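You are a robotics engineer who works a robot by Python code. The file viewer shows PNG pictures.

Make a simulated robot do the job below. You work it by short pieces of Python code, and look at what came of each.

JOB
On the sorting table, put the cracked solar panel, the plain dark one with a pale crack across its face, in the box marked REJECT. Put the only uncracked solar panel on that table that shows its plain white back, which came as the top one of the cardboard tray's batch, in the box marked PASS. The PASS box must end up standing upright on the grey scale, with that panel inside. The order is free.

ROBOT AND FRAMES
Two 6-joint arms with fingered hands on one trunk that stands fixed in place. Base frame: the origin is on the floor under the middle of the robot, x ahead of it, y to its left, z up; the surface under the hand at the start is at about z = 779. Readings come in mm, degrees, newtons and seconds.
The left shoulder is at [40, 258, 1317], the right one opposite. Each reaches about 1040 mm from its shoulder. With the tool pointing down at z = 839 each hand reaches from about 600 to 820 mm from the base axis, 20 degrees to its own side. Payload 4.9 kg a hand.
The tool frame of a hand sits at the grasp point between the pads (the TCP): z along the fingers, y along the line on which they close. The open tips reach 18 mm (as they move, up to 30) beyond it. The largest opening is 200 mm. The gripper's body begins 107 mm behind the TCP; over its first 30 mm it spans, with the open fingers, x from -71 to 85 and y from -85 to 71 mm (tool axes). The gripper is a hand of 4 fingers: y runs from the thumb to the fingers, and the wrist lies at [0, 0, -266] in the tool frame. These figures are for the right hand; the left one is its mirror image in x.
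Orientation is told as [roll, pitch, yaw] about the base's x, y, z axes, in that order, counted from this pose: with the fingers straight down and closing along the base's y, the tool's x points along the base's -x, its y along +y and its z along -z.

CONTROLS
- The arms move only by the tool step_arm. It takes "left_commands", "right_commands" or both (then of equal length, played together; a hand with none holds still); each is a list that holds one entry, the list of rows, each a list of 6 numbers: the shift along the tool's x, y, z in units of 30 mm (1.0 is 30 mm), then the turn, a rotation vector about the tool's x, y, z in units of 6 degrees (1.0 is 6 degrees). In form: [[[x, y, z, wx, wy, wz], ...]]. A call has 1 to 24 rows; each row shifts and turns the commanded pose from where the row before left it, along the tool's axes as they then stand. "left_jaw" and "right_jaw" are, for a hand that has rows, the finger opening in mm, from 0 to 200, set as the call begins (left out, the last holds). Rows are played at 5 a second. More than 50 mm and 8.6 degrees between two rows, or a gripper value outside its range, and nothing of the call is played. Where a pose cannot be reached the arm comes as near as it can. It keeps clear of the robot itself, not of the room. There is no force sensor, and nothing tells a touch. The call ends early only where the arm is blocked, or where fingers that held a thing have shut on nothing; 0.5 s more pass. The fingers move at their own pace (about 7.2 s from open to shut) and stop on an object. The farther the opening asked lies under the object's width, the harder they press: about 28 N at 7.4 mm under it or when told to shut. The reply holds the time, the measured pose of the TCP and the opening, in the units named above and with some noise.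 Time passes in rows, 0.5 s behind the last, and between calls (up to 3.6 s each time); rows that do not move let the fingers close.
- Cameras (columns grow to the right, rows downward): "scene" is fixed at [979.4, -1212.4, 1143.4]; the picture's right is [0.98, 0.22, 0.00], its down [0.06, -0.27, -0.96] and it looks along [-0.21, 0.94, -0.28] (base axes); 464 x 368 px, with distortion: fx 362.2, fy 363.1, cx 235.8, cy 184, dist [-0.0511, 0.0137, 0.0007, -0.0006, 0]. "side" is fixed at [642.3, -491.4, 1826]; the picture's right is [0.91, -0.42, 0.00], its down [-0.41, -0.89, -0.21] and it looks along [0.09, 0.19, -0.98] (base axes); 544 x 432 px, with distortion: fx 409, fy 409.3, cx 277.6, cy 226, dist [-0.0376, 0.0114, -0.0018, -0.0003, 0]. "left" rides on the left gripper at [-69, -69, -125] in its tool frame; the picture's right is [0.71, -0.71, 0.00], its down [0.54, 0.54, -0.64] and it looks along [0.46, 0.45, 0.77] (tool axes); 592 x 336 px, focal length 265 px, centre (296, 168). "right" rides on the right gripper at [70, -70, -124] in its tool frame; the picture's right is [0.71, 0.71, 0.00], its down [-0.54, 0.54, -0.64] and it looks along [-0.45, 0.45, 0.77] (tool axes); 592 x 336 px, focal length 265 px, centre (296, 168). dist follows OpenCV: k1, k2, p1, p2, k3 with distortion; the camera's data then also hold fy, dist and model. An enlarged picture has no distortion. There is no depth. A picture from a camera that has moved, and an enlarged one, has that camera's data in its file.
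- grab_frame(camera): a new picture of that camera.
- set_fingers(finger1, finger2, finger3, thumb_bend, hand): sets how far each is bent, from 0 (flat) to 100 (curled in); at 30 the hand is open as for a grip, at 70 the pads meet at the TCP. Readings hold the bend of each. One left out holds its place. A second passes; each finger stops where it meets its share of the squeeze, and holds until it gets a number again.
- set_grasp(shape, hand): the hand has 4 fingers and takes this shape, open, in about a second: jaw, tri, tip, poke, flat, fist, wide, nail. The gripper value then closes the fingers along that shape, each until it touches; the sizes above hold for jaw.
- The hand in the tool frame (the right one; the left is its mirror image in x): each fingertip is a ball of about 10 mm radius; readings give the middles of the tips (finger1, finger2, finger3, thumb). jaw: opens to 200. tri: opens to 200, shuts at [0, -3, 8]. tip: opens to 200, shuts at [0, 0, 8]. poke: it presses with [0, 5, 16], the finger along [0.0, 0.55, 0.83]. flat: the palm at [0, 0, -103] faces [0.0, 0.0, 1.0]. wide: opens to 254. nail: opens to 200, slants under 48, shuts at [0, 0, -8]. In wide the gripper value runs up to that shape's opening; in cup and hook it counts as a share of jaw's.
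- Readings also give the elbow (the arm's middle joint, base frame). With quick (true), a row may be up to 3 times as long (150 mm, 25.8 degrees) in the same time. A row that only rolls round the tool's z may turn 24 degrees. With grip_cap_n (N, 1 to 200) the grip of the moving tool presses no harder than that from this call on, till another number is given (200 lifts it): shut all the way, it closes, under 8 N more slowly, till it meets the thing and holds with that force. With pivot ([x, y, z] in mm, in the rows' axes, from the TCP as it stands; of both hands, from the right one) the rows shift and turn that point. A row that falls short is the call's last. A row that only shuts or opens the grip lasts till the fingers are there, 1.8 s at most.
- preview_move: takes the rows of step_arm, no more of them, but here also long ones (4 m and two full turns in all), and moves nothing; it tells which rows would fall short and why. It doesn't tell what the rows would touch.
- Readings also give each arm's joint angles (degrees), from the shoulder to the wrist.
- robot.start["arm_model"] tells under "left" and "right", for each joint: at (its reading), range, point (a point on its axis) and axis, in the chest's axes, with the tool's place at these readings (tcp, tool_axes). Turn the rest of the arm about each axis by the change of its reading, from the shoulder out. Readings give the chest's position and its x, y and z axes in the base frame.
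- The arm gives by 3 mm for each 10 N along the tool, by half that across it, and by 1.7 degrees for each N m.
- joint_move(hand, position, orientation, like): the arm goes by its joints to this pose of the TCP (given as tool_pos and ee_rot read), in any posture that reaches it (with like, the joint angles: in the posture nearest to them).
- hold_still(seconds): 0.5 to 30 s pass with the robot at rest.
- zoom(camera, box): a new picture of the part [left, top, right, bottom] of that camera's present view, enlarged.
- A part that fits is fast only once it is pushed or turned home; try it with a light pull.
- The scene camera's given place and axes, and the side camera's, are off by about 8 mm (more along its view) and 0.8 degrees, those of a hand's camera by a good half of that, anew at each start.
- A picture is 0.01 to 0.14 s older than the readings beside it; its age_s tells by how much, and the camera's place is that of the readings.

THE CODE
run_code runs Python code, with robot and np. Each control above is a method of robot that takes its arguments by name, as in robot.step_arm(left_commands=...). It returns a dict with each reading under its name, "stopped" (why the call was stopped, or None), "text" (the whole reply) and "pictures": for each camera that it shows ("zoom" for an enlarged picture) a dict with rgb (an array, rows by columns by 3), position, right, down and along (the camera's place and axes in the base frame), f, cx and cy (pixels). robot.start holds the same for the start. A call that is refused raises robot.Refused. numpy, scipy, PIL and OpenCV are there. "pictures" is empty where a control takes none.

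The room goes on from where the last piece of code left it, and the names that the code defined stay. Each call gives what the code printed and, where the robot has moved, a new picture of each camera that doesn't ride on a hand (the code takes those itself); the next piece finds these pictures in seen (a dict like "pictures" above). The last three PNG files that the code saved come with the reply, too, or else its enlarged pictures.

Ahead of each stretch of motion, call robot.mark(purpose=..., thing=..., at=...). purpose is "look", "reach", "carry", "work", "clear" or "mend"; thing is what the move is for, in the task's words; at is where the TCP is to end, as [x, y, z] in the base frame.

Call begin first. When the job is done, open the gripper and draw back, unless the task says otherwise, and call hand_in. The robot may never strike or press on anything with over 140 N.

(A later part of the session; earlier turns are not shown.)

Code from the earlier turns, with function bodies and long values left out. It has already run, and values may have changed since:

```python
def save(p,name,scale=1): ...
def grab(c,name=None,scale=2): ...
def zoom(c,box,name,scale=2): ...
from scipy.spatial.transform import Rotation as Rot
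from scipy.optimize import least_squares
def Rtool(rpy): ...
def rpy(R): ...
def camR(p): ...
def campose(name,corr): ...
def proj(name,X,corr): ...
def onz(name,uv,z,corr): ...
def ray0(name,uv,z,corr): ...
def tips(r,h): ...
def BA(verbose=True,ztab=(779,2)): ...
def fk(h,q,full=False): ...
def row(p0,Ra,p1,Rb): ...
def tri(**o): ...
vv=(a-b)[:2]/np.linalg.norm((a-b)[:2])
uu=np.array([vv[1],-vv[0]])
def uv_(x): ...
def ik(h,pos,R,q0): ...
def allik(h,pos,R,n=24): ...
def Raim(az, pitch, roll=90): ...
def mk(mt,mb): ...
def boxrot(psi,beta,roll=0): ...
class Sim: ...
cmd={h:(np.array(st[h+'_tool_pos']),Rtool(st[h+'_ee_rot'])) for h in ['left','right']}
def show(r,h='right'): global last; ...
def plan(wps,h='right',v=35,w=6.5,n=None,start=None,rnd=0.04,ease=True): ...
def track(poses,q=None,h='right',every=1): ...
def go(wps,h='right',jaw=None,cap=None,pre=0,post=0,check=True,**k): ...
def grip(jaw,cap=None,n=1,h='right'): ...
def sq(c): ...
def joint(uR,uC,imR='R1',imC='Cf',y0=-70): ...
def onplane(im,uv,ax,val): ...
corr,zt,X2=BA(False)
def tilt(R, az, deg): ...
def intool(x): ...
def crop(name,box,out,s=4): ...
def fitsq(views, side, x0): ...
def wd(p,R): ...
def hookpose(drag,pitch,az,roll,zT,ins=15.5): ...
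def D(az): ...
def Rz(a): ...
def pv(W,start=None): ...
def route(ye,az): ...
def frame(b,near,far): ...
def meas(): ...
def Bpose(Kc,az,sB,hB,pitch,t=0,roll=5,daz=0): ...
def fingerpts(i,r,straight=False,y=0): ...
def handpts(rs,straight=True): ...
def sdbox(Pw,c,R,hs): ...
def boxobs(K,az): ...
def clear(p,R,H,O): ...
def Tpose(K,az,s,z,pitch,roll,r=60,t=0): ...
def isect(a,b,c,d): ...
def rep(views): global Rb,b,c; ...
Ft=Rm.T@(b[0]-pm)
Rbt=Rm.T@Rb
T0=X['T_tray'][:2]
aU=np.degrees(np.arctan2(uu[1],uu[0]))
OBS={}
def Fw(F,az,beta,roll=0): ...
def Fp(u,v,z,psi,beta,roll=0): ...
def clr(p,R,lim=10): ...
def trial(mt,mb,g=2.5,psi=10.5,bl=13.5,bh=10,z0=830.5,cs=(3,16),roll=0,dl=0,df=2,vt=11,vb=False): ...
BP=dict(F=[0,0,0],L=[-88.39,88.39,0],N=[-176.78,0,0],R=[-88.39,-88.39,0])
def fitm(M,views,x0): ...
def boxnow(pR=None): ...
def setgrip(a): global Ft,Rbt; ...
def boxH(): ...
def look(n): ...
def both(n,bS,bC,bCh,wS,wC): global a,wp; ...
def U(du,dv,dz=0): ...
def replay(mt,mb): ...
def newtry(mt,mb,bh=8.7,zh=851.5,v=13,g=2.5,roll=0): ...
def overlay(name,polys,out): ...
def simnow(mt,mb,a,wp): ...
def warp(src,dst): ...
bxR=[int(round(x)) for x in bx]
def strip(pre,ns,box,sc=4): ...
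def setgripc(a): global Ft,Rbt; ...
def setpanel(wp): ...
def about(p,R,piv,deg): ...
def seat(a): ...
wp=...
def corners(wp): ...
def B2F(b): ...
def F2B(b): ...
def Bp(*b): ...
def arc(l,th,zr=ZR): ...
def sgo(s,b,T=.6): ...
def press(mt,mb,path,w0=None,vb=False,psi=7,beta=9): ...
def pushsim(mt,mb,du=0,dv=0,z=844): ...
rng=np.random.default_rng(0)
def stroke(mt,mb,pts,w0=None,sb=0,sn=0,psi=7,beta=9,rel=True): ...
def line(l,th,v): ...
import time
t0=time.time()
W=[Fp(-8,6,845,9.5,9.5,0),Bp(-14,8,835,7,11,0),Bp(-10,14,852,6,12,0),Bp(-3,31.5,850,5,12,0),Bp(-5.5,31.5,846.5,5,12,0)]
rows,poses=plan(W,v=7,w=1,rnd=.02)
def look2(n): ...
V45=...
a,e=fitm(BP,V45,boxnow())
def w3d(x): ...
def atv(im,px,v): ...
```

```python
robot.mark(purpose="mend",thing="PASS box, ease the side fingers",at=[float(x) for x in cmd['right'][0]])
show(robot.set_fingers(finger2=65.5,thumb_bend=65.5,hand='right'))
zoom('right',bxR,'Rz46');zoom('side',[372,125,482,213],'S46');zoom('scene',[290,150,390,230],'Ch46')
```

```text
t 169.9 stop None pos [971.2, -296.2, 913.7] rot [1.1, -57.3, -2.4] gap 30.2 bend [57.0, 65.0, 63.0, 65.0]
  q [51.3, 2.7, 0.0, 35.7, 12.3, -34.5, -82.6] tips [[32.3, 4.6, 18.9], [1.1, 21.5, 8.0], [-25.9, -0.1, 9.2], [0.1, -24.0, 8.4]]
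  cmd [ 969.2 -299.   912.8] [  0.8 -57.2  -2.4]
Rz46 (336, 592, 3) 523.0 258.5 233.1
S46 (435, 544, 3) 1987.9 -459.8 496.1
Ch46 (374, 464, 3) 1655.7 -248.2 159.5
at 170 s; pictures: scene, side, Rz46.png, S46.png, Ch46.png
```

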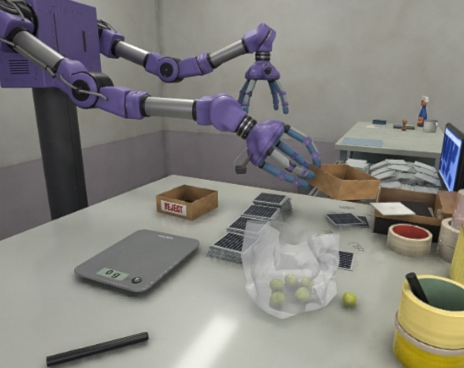

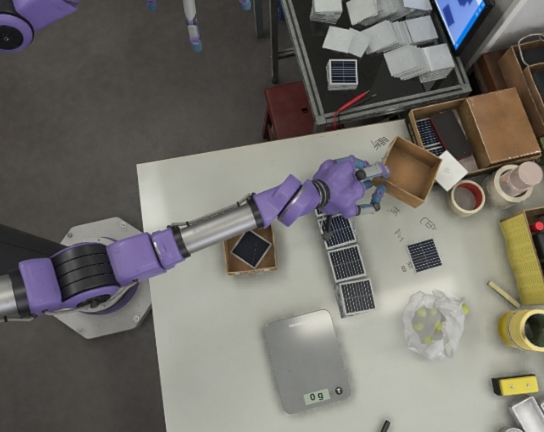

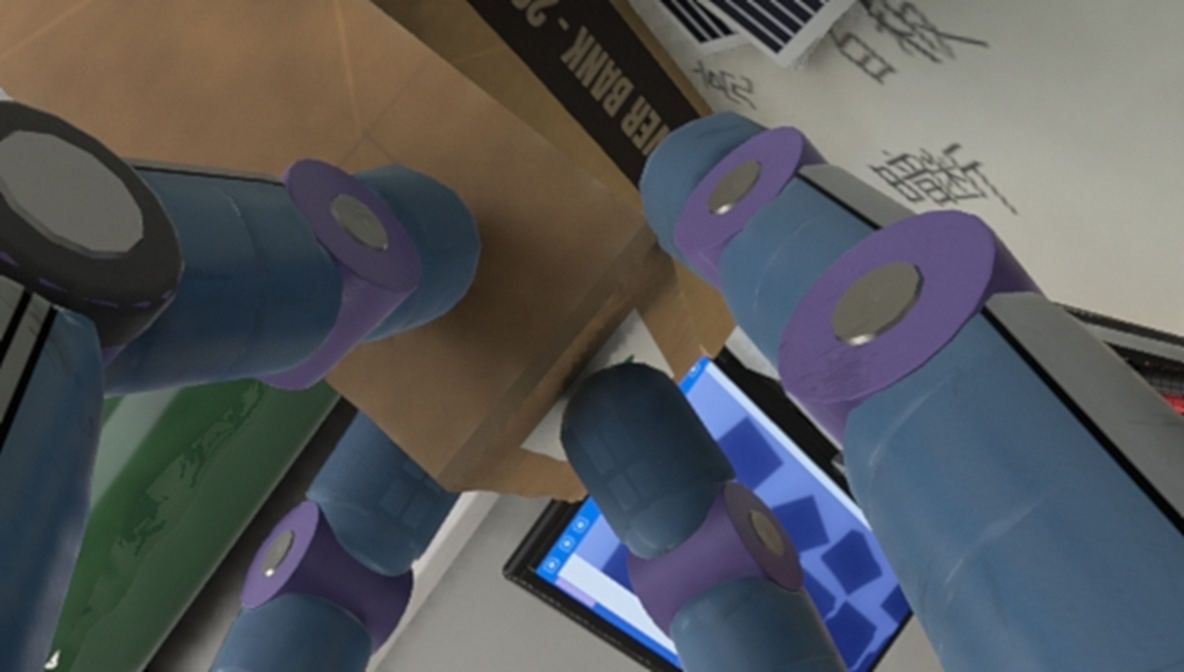

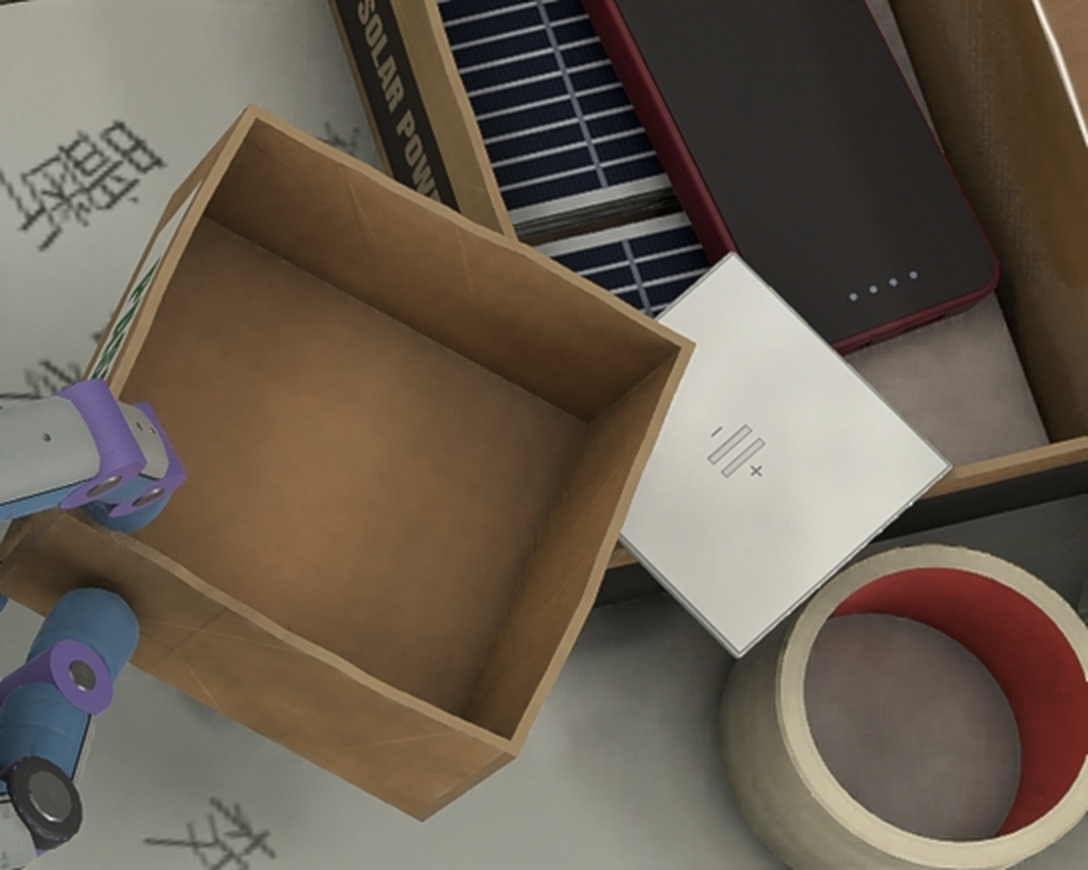

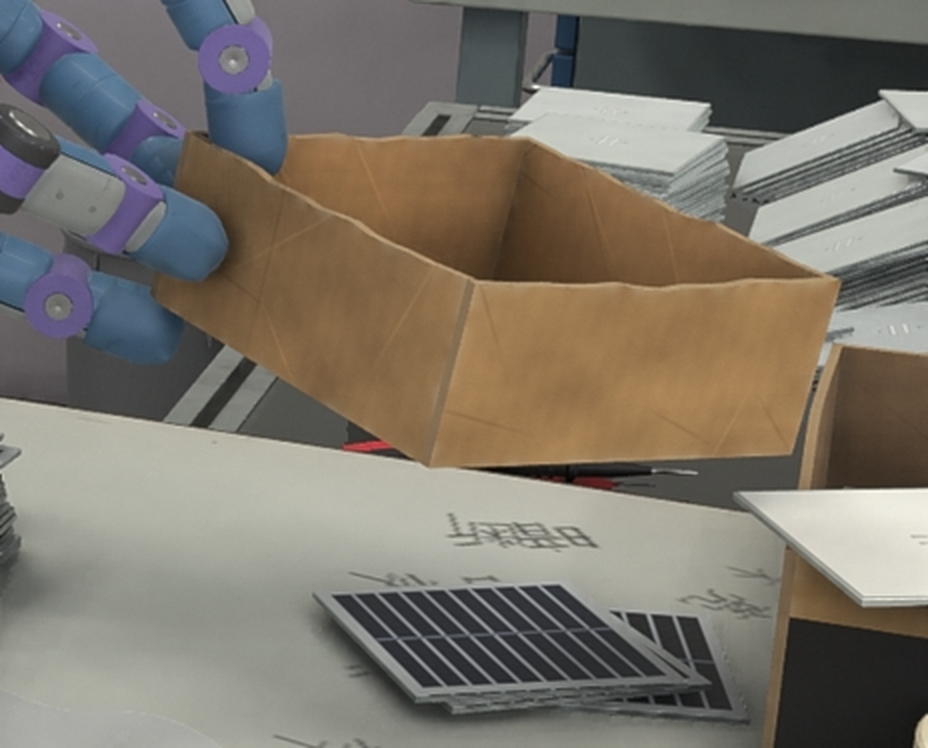

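```python
a,e=fitm(BP,{'S46':dict(F=(696,343),L=(251,102),R=(518,755),Rb=(422,821)),'Ch46':dict(F=(840,278),L=(529,137),R=(473,278),N=(187,131),Fb=(792,454),Rb=(429,467))},boxnow());print(a,e,boxnow());print('vertex',F2B(a));seat(a)
setgripc(a)
c3=Ft+Rbt@[-176.8+9,0,0];print('top contact in tool',c3)
def pushed(p,R,b,deg,d):
    p2,R2=about(p,R,c3,-deg);return p2+d*D(aU+b[3]),R2
for v,z in [(60,835),(4,786)]:
  for psi in (0,3,6,9):
    for beta in (3,6,9,12,15):
        h=min(840-z,49);b=[-h*np.tan(np.radians(beta)),v,z,psi,beta,0];p,R=Bp(*b);p2,R2=pushed(p,R,b,9,3)
        print(v,psi,beta,round(wd(p,R),1),round(wd(p2,R2),1),{k:x for k,x in clr(p,R,9).items() if 'tray' not in k},{k:x for k,x in clr(p2,R2,6).items() if 'box' not in k})
```

```text
[  4.6  30.5 906.8   3.4   8.2  -1.1] 1.9 [  6.2  36.5 896.6   5.3  11.9   0.2]
vertex [ -2.4  29.1 857.4   3.4   8.2  -1.1]
[array([  1.3,   2.5, -56. ]), array([  2.3,  19.2, -22.8]), array([17.1, -1.1,  1. ]), array([  8.4, -25.9, -22.7])] side gaps [np.float64(1.933853027962094), np.float64(2.3768706313152084)]
Traceback (most recent call last):
  File "code115", line 2, in <module>
    setgripc(a)
    ~~~~~~~~^^^
  File "code95", line 3, in setgripc
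    pm,Rm=cmd['right'];Ft=Rm.T@(np.array([*(T0+a[0]*uu+a[1]*vv),a[2]])-pm);Rbt=Rm.T@Rot.from_euler('ZYX',[a[3]+aU,a[4],a[5]],degrees=True).as_matrix();H['box']=boxH();print('Ft',Ft)
                                                                                                                                                                ~~~~^^
  File "code71", line 16, in boxH
    def boxH(): return np.array([[*(Ft+Rbt@[*(L[1]*f+L[3]*g),-50]),0] for f in np.linspace(0,1,26) for g in np.linspace(0,1,26)]+[[*(Ft+Rbt@[*(L[k]*f+L[4-k]*g),0]),0] for k in (1,3) for f in np.linspace(0,1,90) for g in (0,.024)])
                                       ~~~^~~~~~~~~~~~~~~~~~~~~~~
ValueError: matmul: Input operand 1 has a mismatch in its core dimension 0, with gufunc signature (n?,k),(k,m?)->(n?,m?) (size 5 is different from 3)
at 170 s; pictures: none, as the robot has not moved
```

```python
def boxH():
    Lq=np.array([[0,0],[-88.4,88.4],[-176.8,0],[-88.4,-88.4]])
    pts=[[*(Lq[1]*f+Lq[3]*g),-50] for f in np.linspace(0,1,26) for g in np.linspace(0,1,26)]+[[*(Lq[k]*f+Lq[4-k]*g),0] for k in (1,3) for f in np.linspace(0,1,90) for g in (0,.024)]+[[*(Lq[k]*f),z] for k in (1,3) for f in np.linspace(0,.5,26) for z in np.arange(-48,0,2.)]
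    return np.hstack([Ft+np.array(pts)@Rbt.T,np.zeros((len(pts),1))])
setgripc(a)
c3=Ft+Rbt@[-176.8+9,0,0];print('top contact in tool',c3)
def pushed(p,R,b,deg,d):
    p2,R2=about(p,R,c3,-deg);return p2+d*D(aU+b[3]),R2
for v,z in [(60,835),(4,786)]:
  for psi in (0,3,6,9):
    for beta in (3,6,9,12,15):
        h=min(840-z,49);b=[-h*np.tan(np.radians(beta)),v,z,psi,beta,0];p,R=Bp(*b);p2,R2=pushed(p,R,b,9,3)
        print(v,psi,beta,round(wd(p,R),1),round(wd(p2,R2),1),{k:x for k,x in clr(p,R,9).items() if 'tray' not in k},{k:x for k,x in clr(p2,R2,6).items() if 'box' not in k})
p,R=Bp(-1,60,835,3,9,0)
for d in (3,8,12,16): p2,R2=pushed(p,R,[0,0,0,3],9,d);print(wd(p2,R2),pv([(p2,R2)]))
```

```text
Ft [-93.  -13.9 155.1]
top contact in tool [-23.5   4.9   3.5]
60 0 3 769.5 778.2 {'panel/box': 6.1} {'s1/cam': 5.0}
60 0 6 768.8 774.1 {'panel/box': 6.0} {}
60 0 9 770.0 771.9 {'panel/box': 6.1} {}
60 0 12 773.0 771.5 {'panel/box': 6.0} {}
60 0 15 777.8 773.0 {'panel/box': 6.2} {}
60 3 3 767.5 776.1 {'panel/box': 4.5} {}
60 3 6 766.9 772.1 {'panel/box': 4.5} {}
60 3 9 768.1 769.9 {'panel/box': 4.5} {}
60 3 12 771.3 769.6 {'panel/box': 4.5} {}
60 3 15 776.2 771.2 {'panel/box': 4.7} {}
60 6 3 767.1 775.7 {'panel/box': 3.0} {}
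60 6 6 766.5 771.7 {'panel/box': 3.0} {}
60 6 9 767.8 769.6 {'panel/box': 3.0} {}
60 6 12 771.1 769.4 {'panel/box': 3.1} {}
60 6 15 776.1 771.1 {'panel/box': 3.2} {}
60 9 3 768.3 776.9 {'panel/box': 1.4} {}
60 9 6 767.8 773.0 {'panel/box': 1.5} {}
60 9 9 769.1 770.9 {'panel/box': 1.4} {}
60 9 12 772.4 770.7 {'panel/box': 1.7} {}
60 9 15 777.5 772.4 {'panel/box': 1.6} {}
4 0 3 779.8 791.0 {'q/box': 2.6, 's1/f1': -22.2, 's1/palm': -6.0, 's2/f1': 0.6, 's2/palm': 4.8, 's2/cam': -8.1, 's3/cam': -2.3, 'tab/f1': -1.4, 'tab/box': 7.6, 'panel/box': 4.1} {'s1/f1': -21.5, 's1/palm': -25.5, 's2/f1': -2.4, 's2/palm': -17.9, 's2/cam': -18.5, 's3/cam': -8.2, 'tab/f1': -2.6, 'tab/cam': -7.6}
4 0 6 775.7 783.5 {'q/box': 3.7, 's1/f1': -15.9, 's2/f1': 4.4, 's2/cam': 4.4, 'tab/f1': 7.9, 'tab/box': 7.6, 'panel/box': 4.2} {'s1/f1': -21.5, 's1/palm': -12.9, 's2/f1': -0.4, 's2/palm': -1.9, 's2/cam': -16.7, 's3/cam': -7.5}
4 0 9 773.3 777.8 {'q/box': 5.0, 's1/f1': -6.9, 'tab/box': 7.6, 'panel/box': 4.3} {'s1/f1': -12.7, 's1/palm': 3.1, 's2/f1': 5.0, 's2/cam': -7.2, 's3/cam': -0.3}
4 0 12 772.8 773.9 {'q/box': 5.9, 's1/f1': 3.7, 'tab/box': 7.6, 'panel/box': 4.5} {'s1/f1': -3.4}
4 0 15 774.0 771.8 {'q/box': 6.7, 'tab/box': 7.6, 'panel/box': 4.8} {}
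4 3 3 779.3 790.5 {'q/box': 2.6, 's1/f1': -12.2, 's1/palm': -0.8, 's2/f1': -12.3, 's2/palm': 3.5, 's2/cam': -11.4, 's3/cam': -10.7, 'tab/f1': -1.4, 'tab/box': 7.6, 'panel/box': 4.1} {'s1/f1': -10.3, 's1/palm': -22.9, 's2/f1': -17.7, 's2/palm': -19.6, 's2/cam': -19.8, 's3/cam': -23.7, 'tab/f1': -2.6, 'tab/cam': -7.6}
4 3 6 775.2 783.1 {'q/box': 3.7, 's1/f1': -12.3, 's2/f1': -6.7, 's2/cam': 2.8, 's3/cam': 4.7, 'tab/f1': 7.9, 'tab/box': 7.6, 'panel/box': 4.2} {'s1/f1': -10.7, 's1/palm': -6.7, 's2/f1': -11.6, 's2/palm': -3.5, 's2/cam': -19.8, 's3/cam': -21.9}
4 3 9 773.0 777.4 {'q/box': 5.0, 's1/f1': -6.7, 's2/f1': 3.2, 'tab/box': 7.6, 'panel/box': 4.3} {'s1/f1': -12.0, 's2/f1': -4.6, 's2/cam': -8.3, 's3/cam': -6.1}
4 3 12 772.5 773.6 {'q/box': 6.0, 's1/f1': 3.9, 'tab/box': 7.6, 'panel/box': 4.5} {'s1/f1': -3.4}
4 3 15 773.8 771.5 {'q/box': 6.7, 'tab/box': 7.6, 'panel/box': 4.8} {}
4 6 3 780.4 791.6 {'q/box': 2.6, 's1/f1': -0.0, 's1/palm': 0.8, 's2/f1': -16.7, 's2/palm': 3.5, 's2/cam': -0.8, 's3/cam': -13.2, 'tab/f1': -1.4, 'tab/box': 7.6, 'panel/box': 4.1} {'s1/f1': 0.5, 's1/palm': -17.4, 's2/f1': -25.4, 's2/palm': -19.6, 's2/cam': -3.4, 's3/cam': -30.2, 'tab/f1': -2.6, 'tab/cam': -7.6}
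4 6 6 776.4 784.2 {'q/box': 3.8, 's1/f1': -0.4, 's2/f1': -8.4, 's2/cam': 8.6, 's3/cam': 3.6, 'tab/f1': 7.9, 'tab/box': 7.6, 'panel/box': 4.2} {'s1/f1': -0.2, 's1/palm': -5.8, 's2/f1': -15.9, 's2/palm': -3.5, 's2/cam': -3.6, 's3/cam': -22.6}
4 6 9 774.1 778.6 {'q/box': 5.0, 's1/f1': -0.3, 's2/f1': 2.5, 'tab/box': 7.6, 'panel/box': 4.3} {'s1/f1': -0.5, 's2/f1': -5.5, 's2/cam': 0.6, 's3/cam': -6.1}
4 6 12 773.7 774.8 {'q/box': 6.2, 's1/f1': 6.4, 'tab/box': 7.6, 'panel/box': 4.6} {'s1/f1': 1.7}
4 6 15 775.0 772.7 {'q/box': 6.8, 'tab/box': 7.6, 'panel/box': 4.9} {}
4 9 3 783.1 794.3 {'q/box': 2.6, 's2/f1': -15.7, 's2/palm': 3.5, 's3/cam': -13.3, 'tab/f1': -1.4, 'tab/box': 7.6, 'panel/box': 4.1} {'s1/palm': -6.3, 's2/f1': -25.9, 's2/palm': -19.6, 's3/palm': -1.5, 's3/cam': -37.5, 'tab/f1': -2.6, 'tab/cam': -7.6}
4 9 6 779.1 787.0 {'q/box': 4.0, 's2/f1': -8.1, 's3/cam': 3.6, 'tab/f1': 7.9, 'tab/box': 7.6, 'panel/box': 4.2} {'s1/palm': 3.8, 's2/f1': -15.9, 's2/palm': -3.5, 's3/cam': -22.6}
4 9 9 776.8 781.3 {'q/box': 5.0, 's2/f1': 3.0, 'tab/box': 7.6, 'panel/box': 4.4} {'s2/f1': -5.0, 's3/cam': -6.1}
4 9 12 776.4 777.5 {'q/box': 6.3, 'tab/box': 7.6, 'panel/box': 4.6} {}
4 9 15 777.7 775.4 {'q/box': 6.9, 'tab/box': 7.6, 'panel/box': 5.0} {}
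769.742175627097 every row is in reach
774.256553417115 every row is in reach
777.8723323049358 right hand would fall short: row 1 (row 1: the arm is stretched; short by 7.0 mm and 1.0 degrees; no clear posture reaches the last pose from here)
781.4918555056674 right hand would fall short: row 1 (row 1: the arm is stretched; short by 12.0 mm and 2.0 degrees; no clear posture reaches the last pose from here)
at 170 s; pictures: scene, side
```

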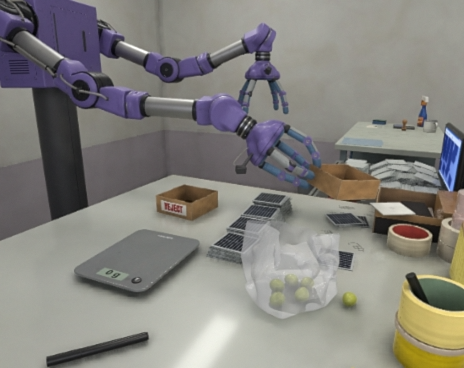

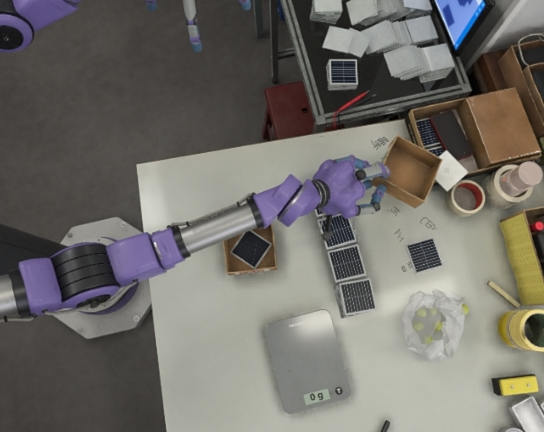

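```python
W=[Bp(-7,52,857,3,9,-.5),Bp(-9,65,850,3,10,0),Bp(-6,66,832,3,10,0)]
rows,poses=plan(W,v=7,w=1,rnd=.04)
print([clr(p,R,8) for p,R in poses])
robot.mark(purpose="mend",thing="PASS box, ease it back into the fingers",at=[float(x) for x in W[-1][0]])
go(W,v=7,w=1,rnd=.04);print(F2B(boxnow()))
zoom('right',bxR,'Rz47');zoom('side',[362,115,472,203],'S47');zoom('scene',[290,150,390,230],'Ch47')
```

```text
[{}, {}, {}, {}, {}, {}, {}, {'tray/box': 7.2}, {'tray/box': 5.5}, {'tray/box': 4.6}]
t 172.4 stop None pos [975.2, -259.7, 892.5] rot [3.2, -55.8, -4.7] gap 30.1 bend [57.0, 66.0, 63.0, 65.0]
  q [56.1, -0.1, 0.0, 24.9, 5.6, -29.1, -78.4] tips [[32.3, 4.6, 18.9], [1.1, 21.5, 8.0], [-24.7, -0.2, 8.2], [0.1, -24.0, 8.4]]
  cmd [ 975.  -261.8  892.9] [  3.1 -55.5  -4.9]
   ["right joints allow a turn about the tool's z of: [250.0, -90.0]"]
[ -5.9  69.1 832.6   3.3   9.7   0.1]
Rz47 (336, 592, 3) 523.0 258.5 233.1
S47 (435, 544, 3) 1989.4 -411.3 545.2
Ch47 (374, 464, 3) 1655.7 -248.2 159.5
at 172 s; pictures: scene, side, Rz47.png, S47.png, Ch47.png
```

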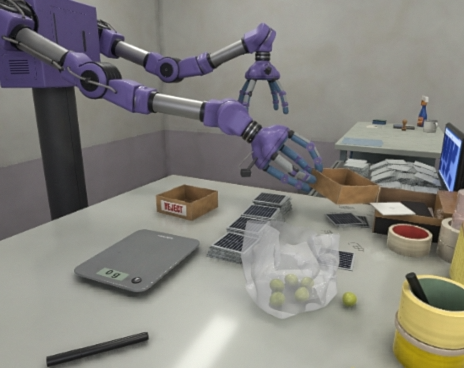

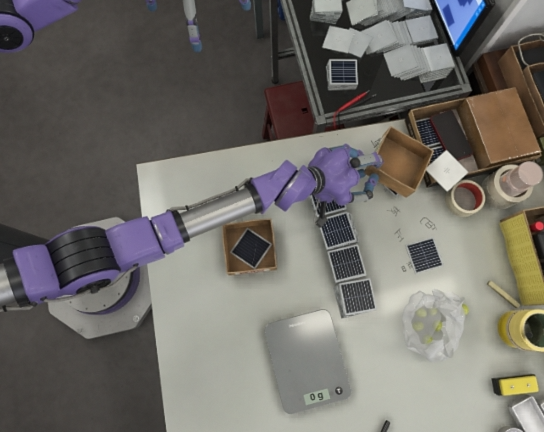

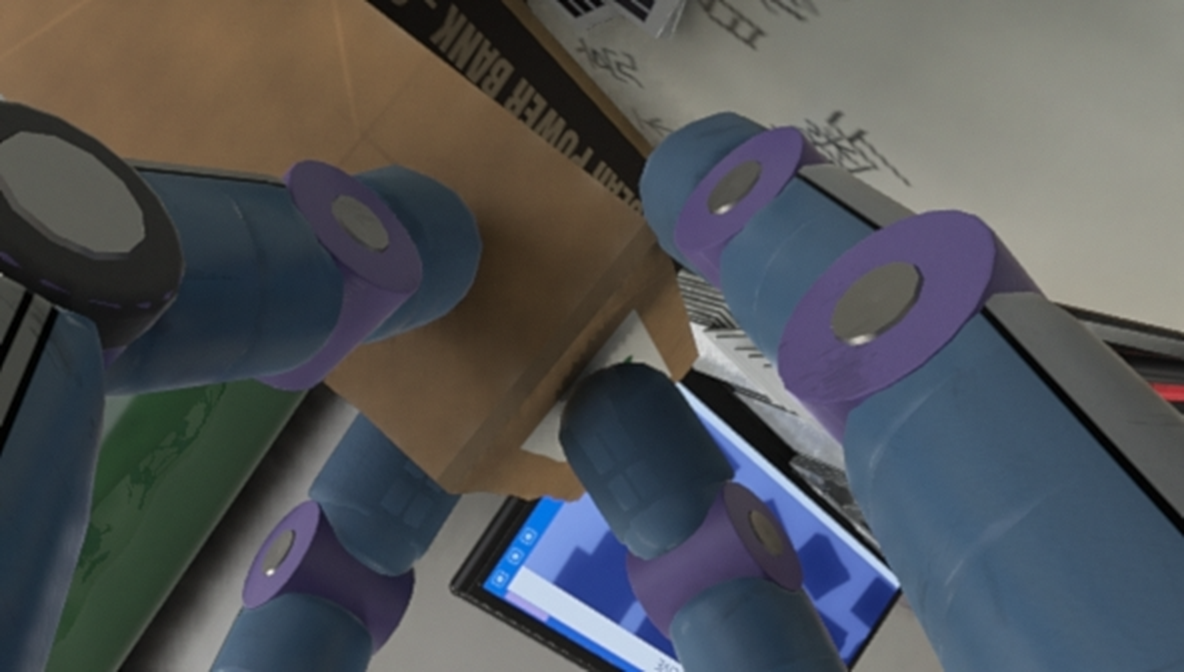

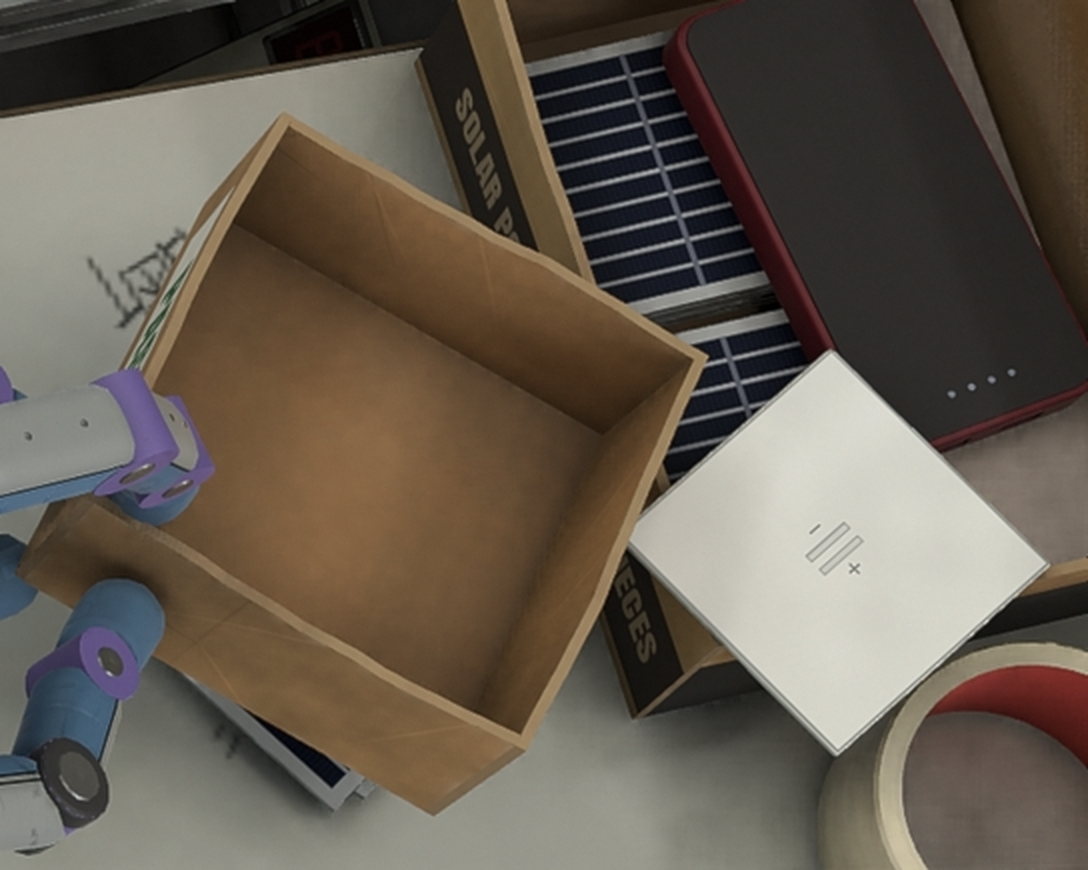

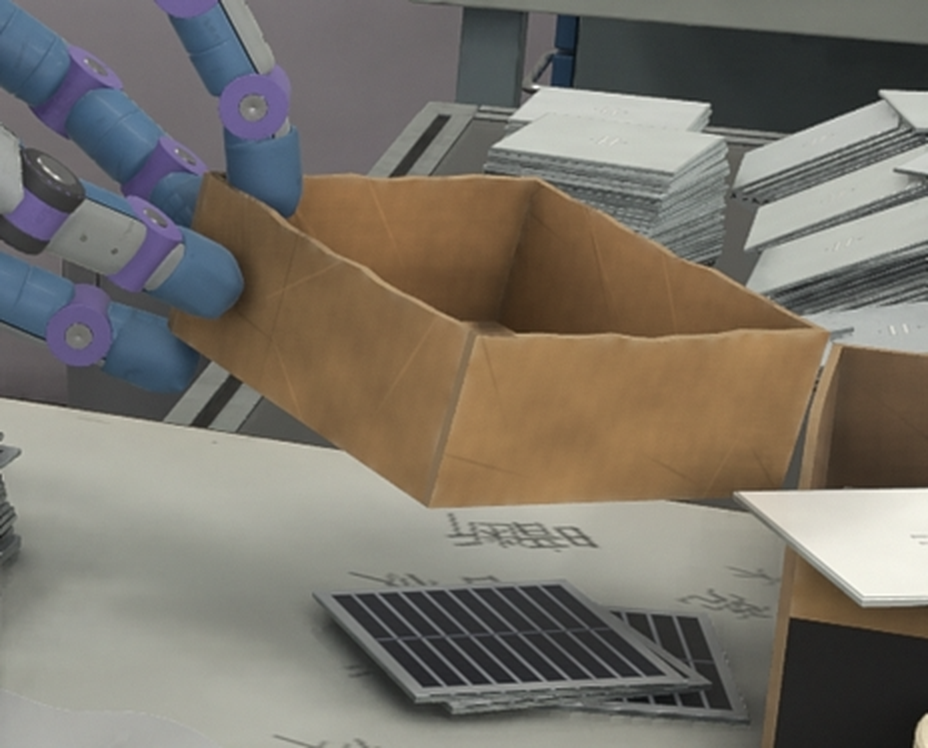

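```python
a,e=fitm(BP,{'S47':dict(F=(709,355),L=(285,112),R=(528,748),Rb=(434,815)),'Ch47':dict(F=(830,329),L=(540,178),R=(476,333),N=(206,173),Rb=(430,507))},boxnow());print(a,e,boxnow());b=F2B(a);print('vertex',b);seat(a)
gap=-(b[0]+(840-b[2])*np.tan(np.radians(b[4])));print('gap',gap)
p,R=cmd['right'];W=[(p+(gap+.5)*D(aU+3),R),pushed(p,R,b,7,gap+2)];print([wd(*x) for x in W])
if 1<gap<7 and b[2]<836:
    go(W,v=1.6,w=1,rnd=.03)
    zoom('right',bxR,'Rz48');zoom('side',[362,115,472,203],'S48');zoom('scene',[290,150,390,230],'Ch48')
```

```text
[  2.9  64.4 883.    2.7   9.2  -0.1] 2.3 [  2.4  69.5 881.9   3.3   9.7   0.1]
vertex [ -5.1  64.  833.7   2.7   9.2  -0.1]
[array([ -0.7,   2.7, -56.9]), array([  0.6,  19.4, -23.8]), array([14.3, -1. , -0.7]), array([  6.9, -25.6, -23.6])] side gaps [np.float64(3.33434311891188), np.float64(3.230714796599404)]
gap 4.0418461587698875
[np.float64(770.6386097861989), np.float64(769.738557481623)]
t 175.0 stop None pos [984.6, -261.2, 890.5] rot [4.0, -62.3, -5.7] gap 29.1 bend [57.0, 65.0, 63.0, 65.0]
  q [56.1, -0.2, 0.0, 20.9, -0.6, -16.9, -78.5] tips [[32.3, 4.6, 18.9], [1.1, 21.5, 8.0], [-25.1, 0.9, 9.7], [0.3, -22.0, 8.7]]
  cmd [ 983.2 -262.7  891. ] [  3.8 -62.4  -5.7]
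   ["right joints allow a turn about the tool's z of: [250.0, -90.0]"]
Rz48 (336, 592, 3) 523.0 258.5 233.1
S48 (435, 544, 3) 1989.4 -411.3 545.2
Ch48 (374, 464, 3) 1655.7 -248.2 159.5
at 175 s; pictures: scene, side, Rz48.png, S48.png, Ch48.png
```

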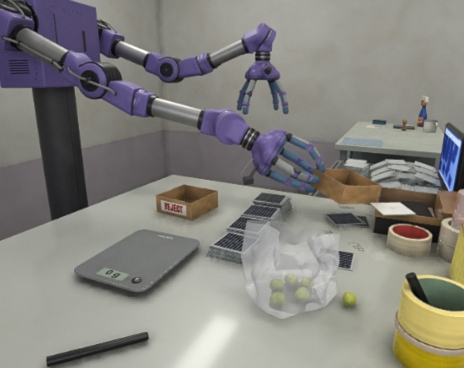

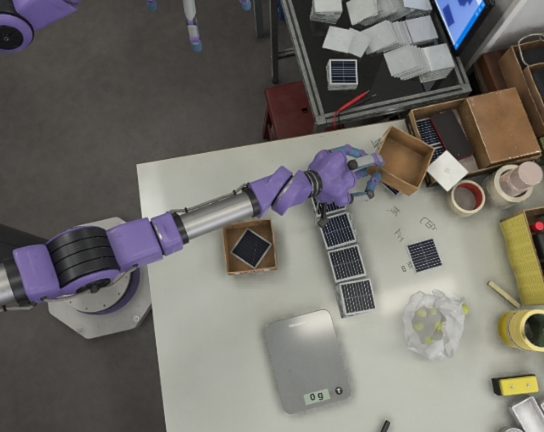

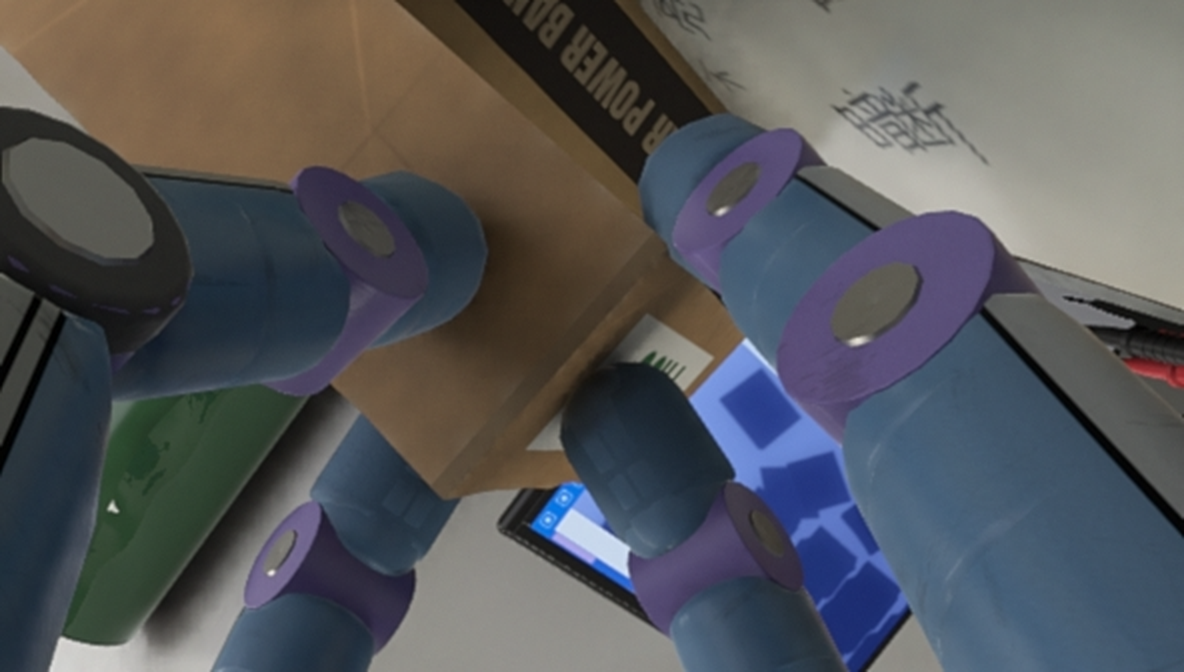

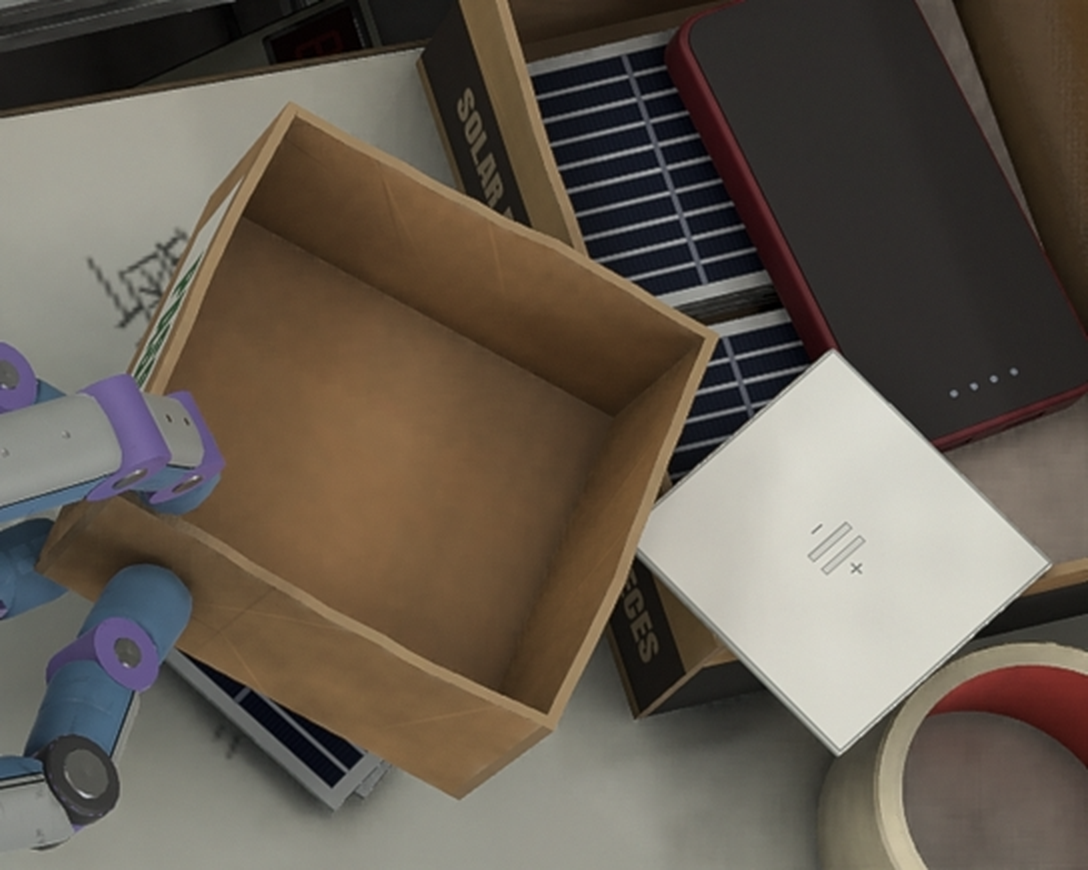

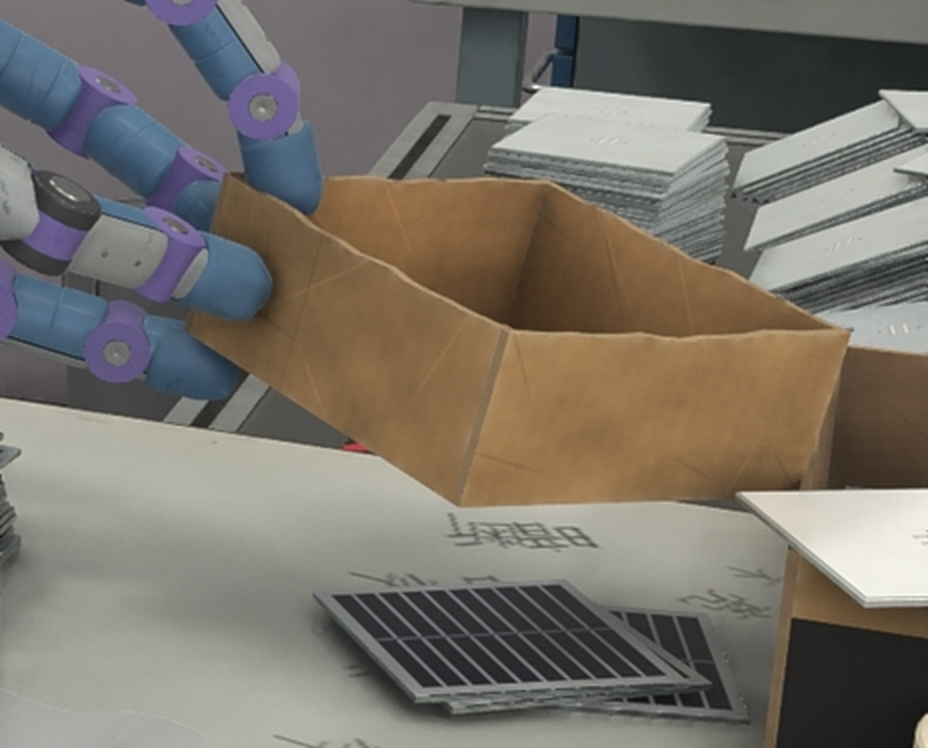

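```python
a,e=fitm(BP,{'S48':dict(F=(720,334),L=(290,100),R=(556,728),Rb=(459,799),Nb=(38,568)),'Ch48':dict(F=(852,331),L=(550,181),R=(510,329),N=(226,172),Rb=(461,506))},boxnow());print(a,e,boxnow());b=F2B(a);print('vertex',b);seat(a)
setgripc(a)
W=[Bp(-7,b[1],835,b[3],9,0),Bp(-8,62,853,5,10.5,0),Bp(-2,40,856,5,11,0),Bp(-1,32,854,5,11,0),Bp(-3,31,850,5,11,0)]
rows,poses=plan(W,v=6,w=1,rnd=.02)
print([clr(p,R,8) for p,R in poses])
robot.mark(purpose="mend",thing="white-backed solar panel, draw it back to the tray's edge with the box's bottom corner",at=[float(x) for x in W[-1][0]])
go(W[:2],v=6,w=1,rnd=.03);print(F2B(boxnow()))
zoom('right',bxR,'Rz49');zoom('side',[362,115,472,203],'S49');zoom('scene',[290,150,390,230],'Ch49')
```

```text
[  8.1  69.8 881.7   4.3   9.9  -0.8] 4.3 [ 12.1  69.  900.5   3.1   3.2   0.9]
vertex [ -0.4  68.5 832.5   4.3   9.9  -0.8]
[array([  8.3,   3.5, -58.3]), array([  5.9,  19.3, -24.8]), array([17.5, -1. , -1. ]), array([ 10.9, -23.9, -25.5])] side gaps [np.float64(-0.5422435931175755), np.float64(-0.8045685632394548)]
Ft [-74.3 -10.8 162.2]
[{'tray/box': 1.3}, {'tray/box': 4.9}, {'tray/box': 6.9}, {'tray/box': 7.8}, {}, {}, {}, {}, {}, {}, {}, {}, {}, {'panel/box': 7.6}]
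t 177.1 stop None pos [976.5, -268.2, 914.0] rot [5.1, -62.4, -6.4] gap 29.1 bend [57.0, 65.0, 63.0, 65.0]
  q [50.1, 0.7, 0.0, 35.0, 7.5, -26.2, -81.1] tips [[32.3, 4.6, 18.9], [1.1, 21.5, 8.0], [-25.1, 0.9, 9.7], [0.3, -22.0, 8.7]]
  cmd [ 974.8 -270.2  913.2] [  5.4 -61.9  -6.5]
   ["right joints allow a turn about the tool's z of: [250.0, -90.0]"]
[ -6.1  63.9 855.3   4.9  10.   -0.1]
Rz49 (336, 592, 3) 523.0 258.5 233.1
S49 (435, 544, 3) 1989.4 -411.3 545.2
Ch49 (374, 464, 3) 1655.7 -248.2 159.5
at 177 s; pictures: scene, side, Rz49.png, S49.png, Ch49.png
```

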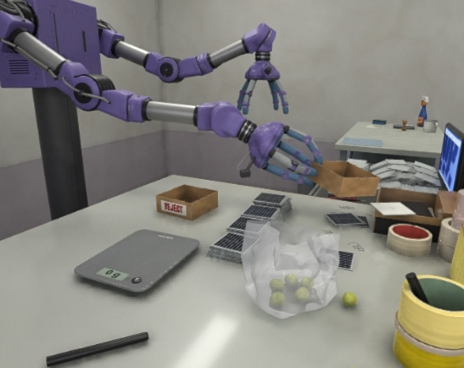

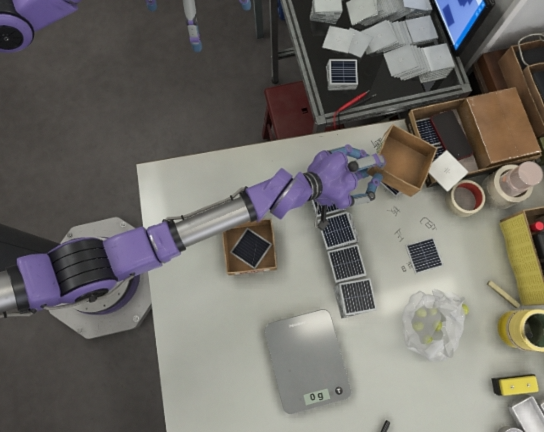

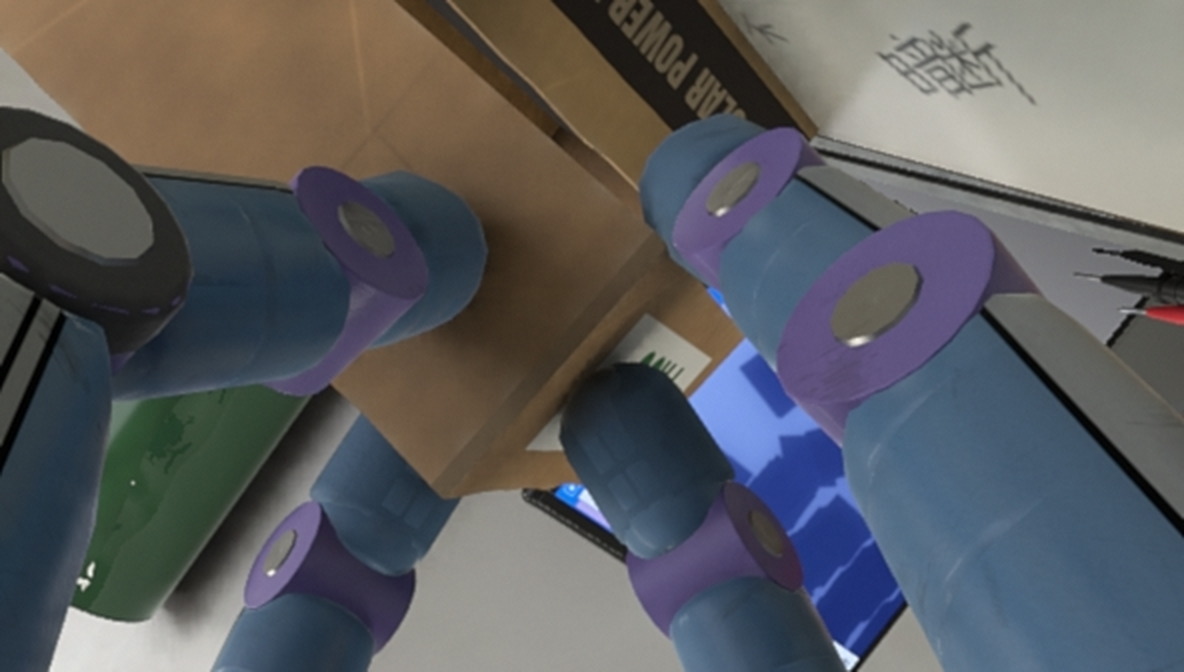

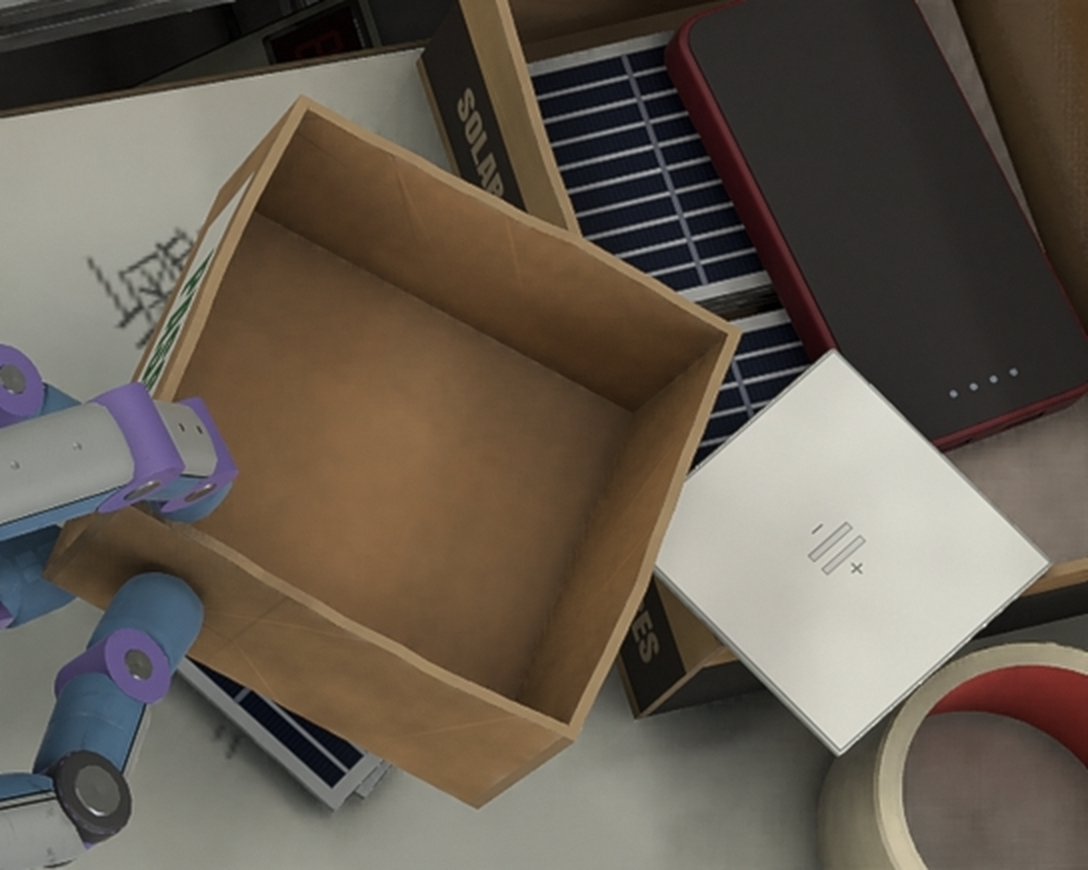

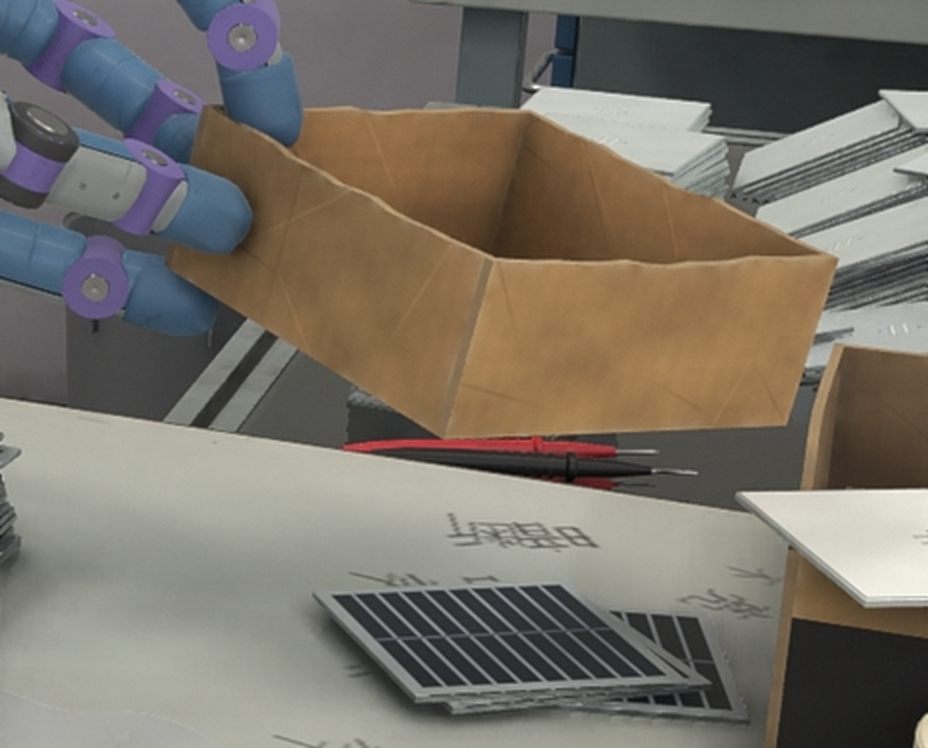

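```python
T0=T0+0.6*uu;OBS['tray']=(OBS['tray'][0]+U(.6,0),)+OBS['tray'][1:];setpanel(wp)
a,e=fitm(BP,{'S49':dict(F=(743,330),L=(302,94),R=(577,738),Rb=(478,808),Nb=(43,575)),'Ch49':dict(F=(838,257),L=(531,110),R=(493,258),N=(206,103),Rb=(444,438),Fb=(784,425))},boxnow());print(a,e,boxnow());b=F2B(a);print('vertex',b);seat(a)
setgripc(a)
W=[Bp(0,38,856,5,11,0),Bp(2,31.5,853,5,11,0),Bp(-4,31,847,5,11,0)]
robot.mark(purpose="mend",thing="white-backed solar panel, draw it back to the tray's edge with the box's bottom corner",at=[float(x) for x in W[-1][0]])
go(W,v=5,w=1,rnd=.03);print(F2B(boxnow()))
look2(50)
```

```text
[  2.   62.2 904.2   5.    9.8   0.1] 2.4 [  1.9  64.8 904.5   4.9  10.   -0.1]
vertex [ -6.6  61.6 855.    5.    9.8   0.1]
[array([  7.1,   4.2, -57.2]), array([  4.8,  20.2, -23.8]), array([16.2, -0. ,  0.2]), array([  9.6, -23. , -24.3])] side gaps [np.float64(0.8822327236239875), np.float64(-0.47971420776809204)]
Ft [-76.8 -11.5 162.4]
t 179.6 stop None pos [973.3, -299.6, 908.8] rot [5.1, -60.5, -6.3] gap 29.1 bend [57.0, 65.0, 63.0, 65.0]
  q [50.5, 3.2, 0.0, 34.6, 14.1, -28.4, -85.4] tips [[32.3, 4.6, 18.9], [1.1, 21.5, 8.0], [-25.1, 0.9, 9.7], [0.3, -22.0, 8.7]]
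  cmd [ 972.3 -300.8  908.7] [  5.1 -60.7  -6.2]
   ["right joints allow a turn about the tool's z of: [260.0, -80.0]"]
[ -3.5  32.3 846.4   5.   11.2   0. ]
S50 (435, 544, 3) 1987.9 -459.8 496.1
C50 (374, 464, 3) 2180.4 -660.7 59.4
Ch50 (374, 464, 3) 1655.7 -248.2 159.5
at 180 s; pictures: scene, side, S50.png, C50.png, Ch50.png
```

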